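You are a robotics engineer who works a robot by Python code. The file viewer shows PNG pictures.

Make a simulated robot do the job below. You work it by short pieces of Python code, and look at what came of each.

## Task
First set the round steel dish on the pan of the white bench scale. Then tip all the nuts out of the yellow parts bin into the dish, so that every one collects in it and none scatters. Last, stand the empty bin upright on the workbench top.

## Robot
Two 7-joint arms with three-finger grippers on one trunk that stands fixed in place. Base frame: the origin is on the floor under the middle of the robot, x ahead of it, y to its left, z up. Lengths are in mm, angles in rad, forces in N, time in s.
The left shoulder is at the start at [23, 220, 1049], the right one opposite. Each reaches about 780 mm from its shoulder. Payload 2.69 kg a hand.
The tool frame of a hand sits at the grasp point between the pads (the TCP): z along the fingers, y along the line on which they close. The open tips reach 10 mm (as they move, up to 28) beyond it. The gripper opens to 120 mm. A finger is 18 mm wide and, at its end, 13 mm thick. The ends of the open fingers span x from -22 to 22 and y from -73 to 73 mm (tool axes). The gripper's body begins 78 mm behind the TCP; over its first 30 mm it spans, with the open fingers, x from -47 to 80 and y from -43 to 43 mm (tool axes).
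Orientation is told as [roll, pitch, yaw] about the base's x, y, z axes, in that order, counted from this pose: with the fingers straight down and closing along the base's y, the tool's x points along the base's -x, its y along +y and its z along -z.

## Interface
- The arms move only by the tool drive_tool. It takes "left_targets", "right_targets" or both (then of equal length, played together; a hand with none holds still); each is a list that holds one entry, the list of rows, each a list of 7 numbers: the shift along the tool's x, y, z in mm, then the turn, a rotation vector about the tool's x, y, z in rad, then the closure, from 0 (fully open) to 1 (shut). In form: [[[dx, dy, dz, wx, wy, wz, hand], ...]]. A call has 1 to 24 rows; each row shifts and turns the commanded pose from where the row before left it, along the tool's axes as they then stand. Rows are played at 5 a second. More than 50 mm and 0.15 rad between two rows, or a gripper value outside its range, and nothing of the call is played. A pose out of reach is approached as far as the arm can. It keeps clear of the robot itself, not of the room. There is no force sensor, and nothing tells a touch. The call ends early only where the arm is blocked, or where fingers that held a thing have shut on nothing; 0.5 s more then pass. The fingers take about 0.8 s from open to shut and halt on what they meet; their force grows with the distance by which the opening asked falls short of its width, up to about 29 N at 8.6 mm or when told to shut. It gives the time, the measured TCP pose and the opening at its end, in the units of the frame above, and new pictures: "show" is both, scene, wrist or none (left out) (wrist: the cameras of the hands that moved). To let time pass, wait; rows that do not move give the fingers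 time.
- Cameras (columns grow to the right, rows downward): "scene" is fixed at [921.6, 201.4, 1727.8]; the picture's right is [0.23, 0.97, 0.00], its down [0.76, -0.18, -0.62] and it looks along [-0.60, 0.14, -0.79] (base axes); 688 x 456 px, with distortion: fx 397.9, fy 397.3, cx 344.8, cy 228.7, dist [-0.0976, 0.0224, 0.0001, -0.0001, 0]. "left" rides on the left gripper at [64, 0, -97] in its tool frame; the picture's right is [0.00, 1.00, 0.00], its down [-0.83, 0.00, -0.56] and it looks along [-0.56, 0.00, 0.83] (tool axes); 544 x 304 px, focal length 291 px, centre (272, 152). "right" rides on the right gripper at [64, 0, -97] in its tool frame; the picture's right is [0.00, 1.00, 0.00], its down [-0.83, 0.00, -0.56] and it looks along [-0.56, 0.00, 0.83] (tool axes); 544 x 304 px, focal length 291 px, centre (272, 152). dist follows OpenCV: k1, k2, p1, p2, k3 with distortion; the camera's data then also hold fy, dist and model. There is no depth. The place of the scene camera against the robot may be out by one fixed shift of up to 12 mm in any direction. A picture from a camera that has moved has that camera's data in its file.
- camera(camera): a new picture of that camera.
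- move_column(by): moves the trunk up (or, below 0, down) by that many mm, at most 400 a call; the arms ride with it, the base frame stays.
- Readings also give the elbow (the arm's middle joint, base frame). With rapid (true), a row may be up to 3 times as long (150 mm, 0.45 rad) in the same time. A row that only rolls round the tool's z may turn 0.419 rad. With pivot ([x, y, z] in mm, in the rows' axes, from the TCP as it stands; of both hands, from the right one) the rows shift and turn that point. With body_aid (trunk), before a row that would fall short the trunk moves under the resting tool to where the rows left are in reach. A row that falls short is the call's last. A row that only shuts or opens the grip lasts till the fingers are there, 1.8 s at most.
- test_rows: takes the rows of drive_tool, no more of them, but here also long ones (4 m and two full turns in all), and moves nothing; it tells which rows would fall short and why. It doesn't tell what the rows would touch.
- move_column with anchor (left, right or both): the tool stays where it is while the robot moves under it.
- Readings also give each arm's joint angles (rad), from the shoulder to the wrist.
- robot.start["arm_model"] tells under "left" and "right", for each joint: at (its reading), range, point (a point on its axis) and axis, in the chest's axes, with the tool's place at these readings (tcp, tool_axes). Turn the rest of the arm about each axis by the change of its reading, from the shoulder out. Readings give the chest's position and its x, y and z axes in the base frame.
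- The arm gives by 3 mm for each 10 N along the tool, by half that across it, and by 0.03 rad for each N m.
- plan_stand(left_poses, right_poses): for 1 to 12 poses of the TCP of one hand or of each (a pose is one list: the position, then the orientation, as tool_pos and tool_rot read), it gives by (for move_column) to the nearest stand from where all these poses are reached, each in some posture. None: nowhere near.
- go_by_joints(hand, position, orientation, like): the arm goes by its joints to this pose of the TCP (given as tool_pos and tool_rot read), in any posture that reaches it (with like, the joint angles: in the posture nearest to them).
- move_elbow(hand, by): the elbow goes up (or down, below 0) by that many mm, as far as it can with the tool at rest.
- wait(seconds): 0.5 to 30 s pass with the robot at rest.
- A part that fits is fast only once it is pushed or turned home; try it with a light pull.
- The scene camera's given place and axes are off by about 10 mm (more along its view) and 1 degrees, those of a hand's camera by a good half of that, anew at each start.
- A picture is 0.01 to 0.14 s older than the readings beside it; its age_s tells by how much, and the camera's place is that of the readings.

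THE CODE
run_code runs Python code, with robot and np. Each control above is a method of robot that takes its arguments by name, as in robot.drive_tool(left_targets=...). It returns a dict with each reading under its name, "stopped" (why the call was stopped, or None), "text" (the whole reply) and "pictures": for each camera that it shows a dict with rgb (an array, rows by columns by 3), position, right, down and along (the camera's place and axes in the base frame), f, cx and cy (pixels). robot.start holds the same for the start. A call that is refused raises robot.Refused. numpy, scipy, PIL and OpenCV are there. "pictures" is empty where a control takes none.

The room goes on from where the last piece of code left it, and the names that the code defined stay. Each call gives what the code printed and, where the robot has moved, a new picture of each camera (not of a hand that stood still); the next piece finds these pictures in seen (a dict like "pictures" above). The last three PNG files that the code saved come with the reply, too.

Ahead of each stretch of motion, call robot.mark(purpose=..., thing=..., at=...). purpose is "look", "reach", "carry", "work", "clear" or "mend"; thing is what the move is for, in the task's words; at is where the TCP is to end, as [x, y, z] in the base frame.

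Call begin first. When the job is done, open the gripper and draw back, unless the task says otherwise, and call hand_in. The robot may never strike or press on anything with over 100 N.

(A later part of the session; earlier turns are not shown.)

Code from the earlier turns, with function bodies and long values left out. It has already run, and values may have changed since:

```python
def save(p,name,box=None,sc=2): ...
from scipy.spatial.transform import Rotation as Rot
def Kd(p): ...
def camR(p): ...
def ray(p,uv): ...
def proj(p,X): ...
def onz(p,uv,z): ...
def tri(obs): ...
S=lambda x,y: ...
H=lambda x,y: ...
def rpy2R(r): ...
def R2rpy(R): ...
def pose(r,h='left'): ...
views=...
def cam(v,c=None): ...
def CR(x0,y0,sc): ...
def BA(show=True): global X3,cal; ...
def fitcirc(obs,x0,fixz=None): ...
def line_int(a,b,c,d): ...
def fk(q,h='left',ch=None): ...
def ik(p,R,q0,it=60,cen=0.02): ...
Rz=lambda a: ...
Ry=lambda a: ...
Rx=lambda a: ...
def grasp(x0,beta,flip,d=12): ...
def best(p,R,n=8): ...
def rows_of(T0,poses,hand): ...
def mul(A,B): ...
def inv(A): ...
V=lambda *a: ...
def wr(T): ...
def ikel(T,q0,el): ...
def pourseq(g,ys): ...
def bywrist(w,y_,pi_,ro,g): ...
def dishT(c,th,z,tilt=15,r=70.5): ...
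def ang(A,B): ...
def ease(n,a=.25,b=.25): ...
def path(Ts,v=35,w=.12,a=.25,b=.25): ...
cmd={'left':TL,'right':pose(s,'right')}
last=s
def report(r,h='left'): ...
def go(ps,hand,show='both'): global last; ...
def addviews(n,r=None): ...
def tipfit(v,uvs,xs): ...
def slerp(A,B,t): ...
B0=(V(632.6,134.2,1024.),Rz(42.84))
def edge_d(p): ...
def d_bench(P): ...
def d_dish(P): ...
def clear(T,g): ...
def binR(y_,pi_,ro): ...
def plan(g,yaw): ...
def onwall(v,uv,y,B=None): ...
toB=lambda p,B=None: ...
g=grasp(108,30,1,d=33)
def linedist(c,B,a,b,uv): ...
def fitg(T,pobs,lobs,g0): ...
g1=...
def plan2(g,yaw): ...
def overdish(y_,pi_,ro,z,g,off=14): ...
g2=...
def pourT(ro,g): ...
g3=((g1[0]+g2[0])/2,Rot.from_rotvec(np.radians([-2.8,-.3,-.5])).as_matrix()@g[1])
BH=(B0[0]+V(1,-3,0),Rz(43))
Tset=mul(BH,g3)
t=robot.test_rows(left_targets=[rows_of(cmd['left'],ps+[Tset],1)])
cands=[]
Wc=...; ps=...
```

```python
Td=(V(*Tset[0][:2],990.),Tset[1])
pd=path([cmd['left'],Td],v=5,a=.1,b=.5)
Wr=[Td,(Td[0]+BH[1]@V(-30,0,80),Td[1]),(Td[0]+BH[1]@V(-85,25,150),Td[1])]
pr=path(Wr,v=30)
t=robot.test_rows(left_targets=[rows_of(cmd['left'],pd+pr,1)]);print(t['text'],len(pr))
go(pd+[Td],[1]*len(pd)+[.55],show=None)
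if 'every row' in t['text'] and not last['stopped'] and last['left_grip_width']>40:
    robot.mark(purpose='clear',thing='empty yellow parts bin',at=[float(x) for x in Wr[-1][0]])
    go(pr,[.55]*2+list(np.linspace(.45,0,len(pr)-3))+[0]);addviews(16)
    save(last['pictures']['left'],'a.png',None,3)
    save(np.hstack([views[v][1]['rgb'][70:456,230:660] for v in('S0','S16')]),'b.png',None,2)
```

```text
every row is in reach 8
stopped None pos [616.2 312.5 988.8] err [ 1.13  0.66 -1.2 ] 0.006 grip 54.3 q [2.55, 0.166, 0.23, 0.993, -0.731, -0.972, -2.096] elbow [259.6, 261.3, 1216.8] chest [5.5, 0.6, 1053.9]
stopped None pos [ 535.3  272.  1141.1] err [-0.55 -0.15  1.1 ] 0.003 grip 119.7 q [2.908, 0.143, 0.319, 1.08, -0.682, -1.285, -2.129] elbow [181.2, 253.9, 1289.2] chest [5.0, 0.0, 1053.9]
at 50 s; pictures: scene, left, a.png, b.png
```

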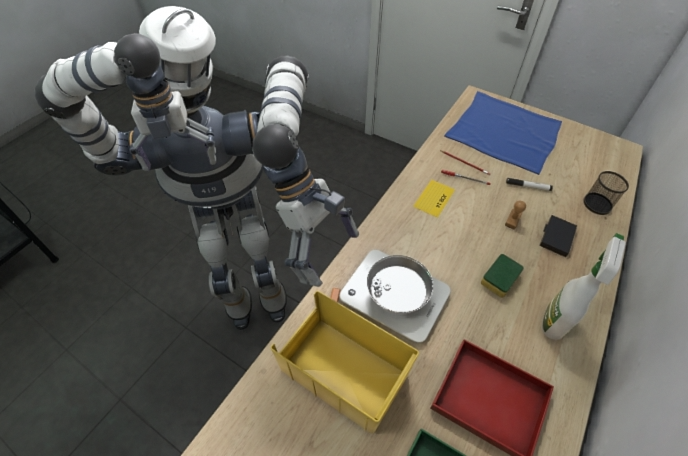

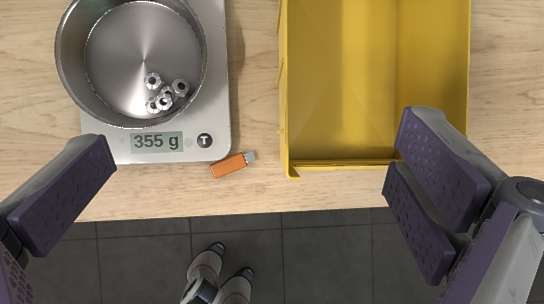

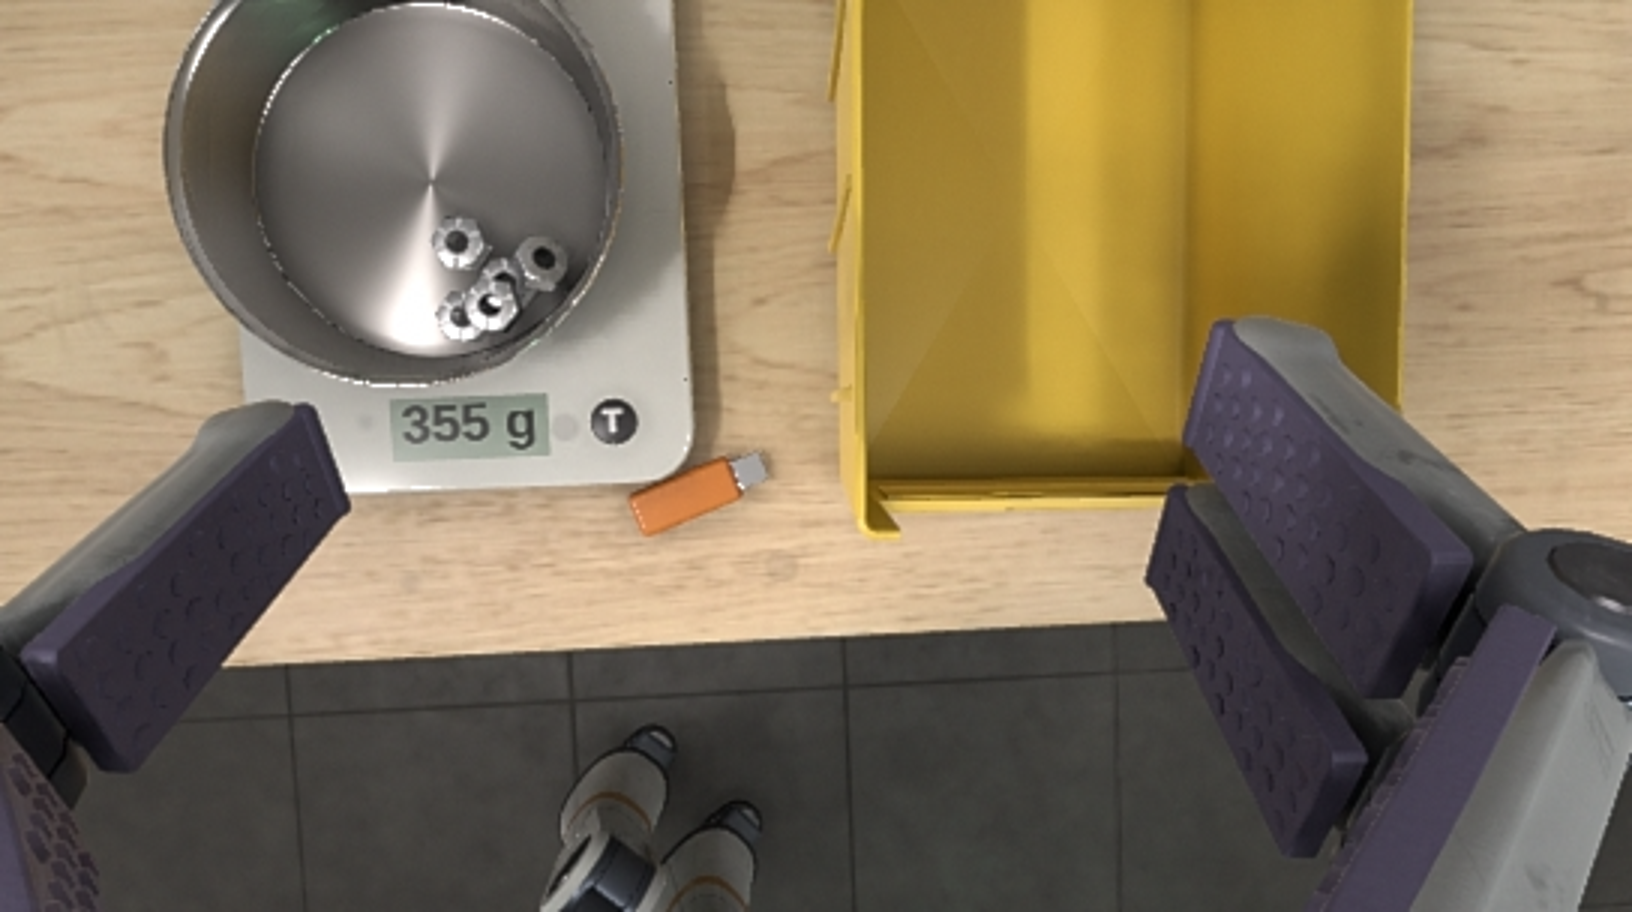

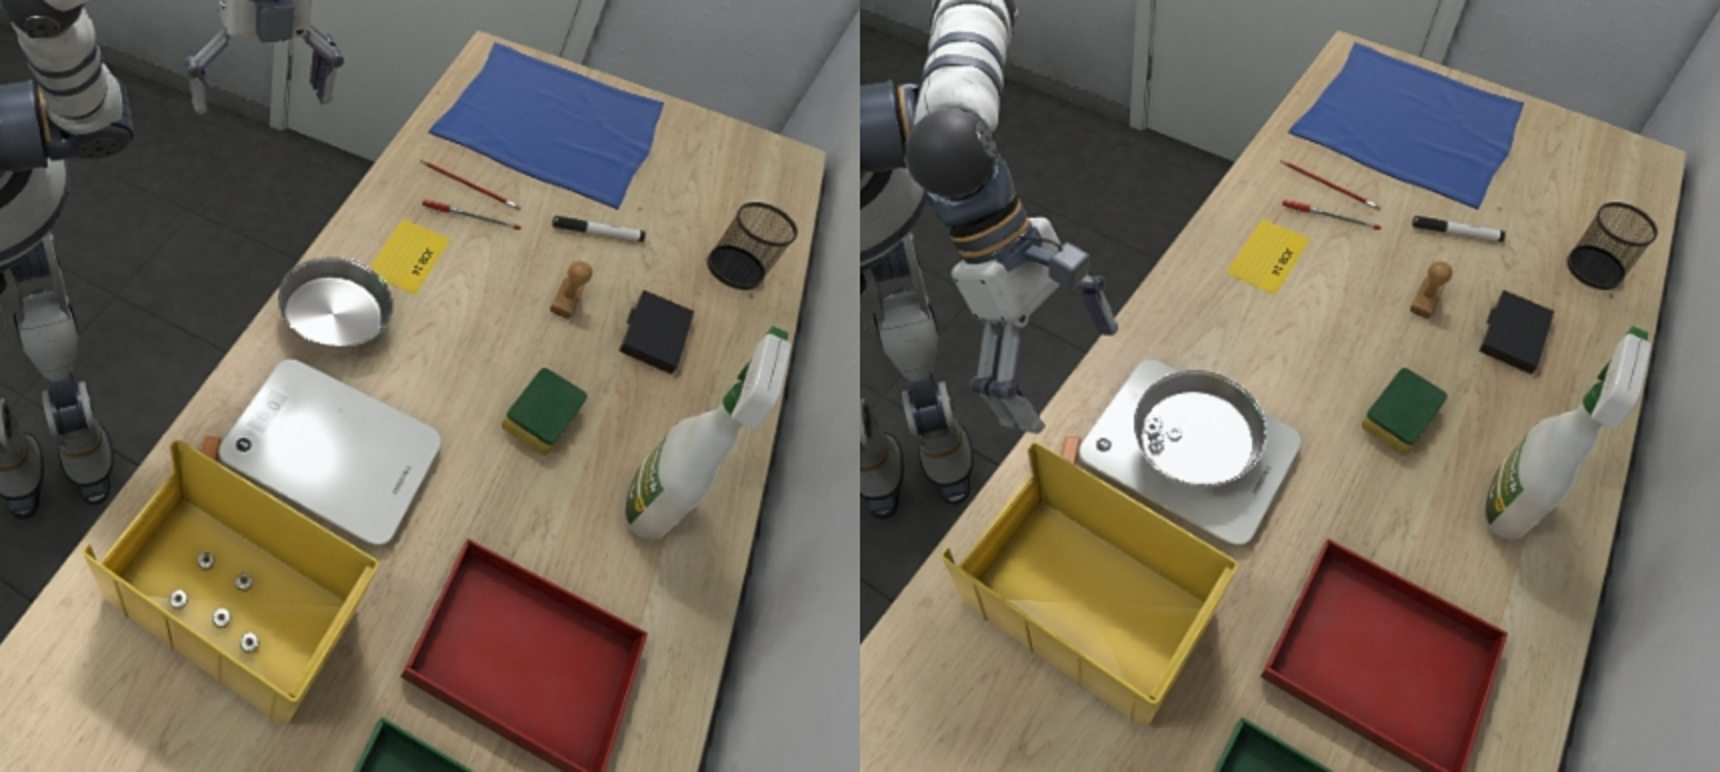

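Request:
hand_in()

```text
Handed in.
```

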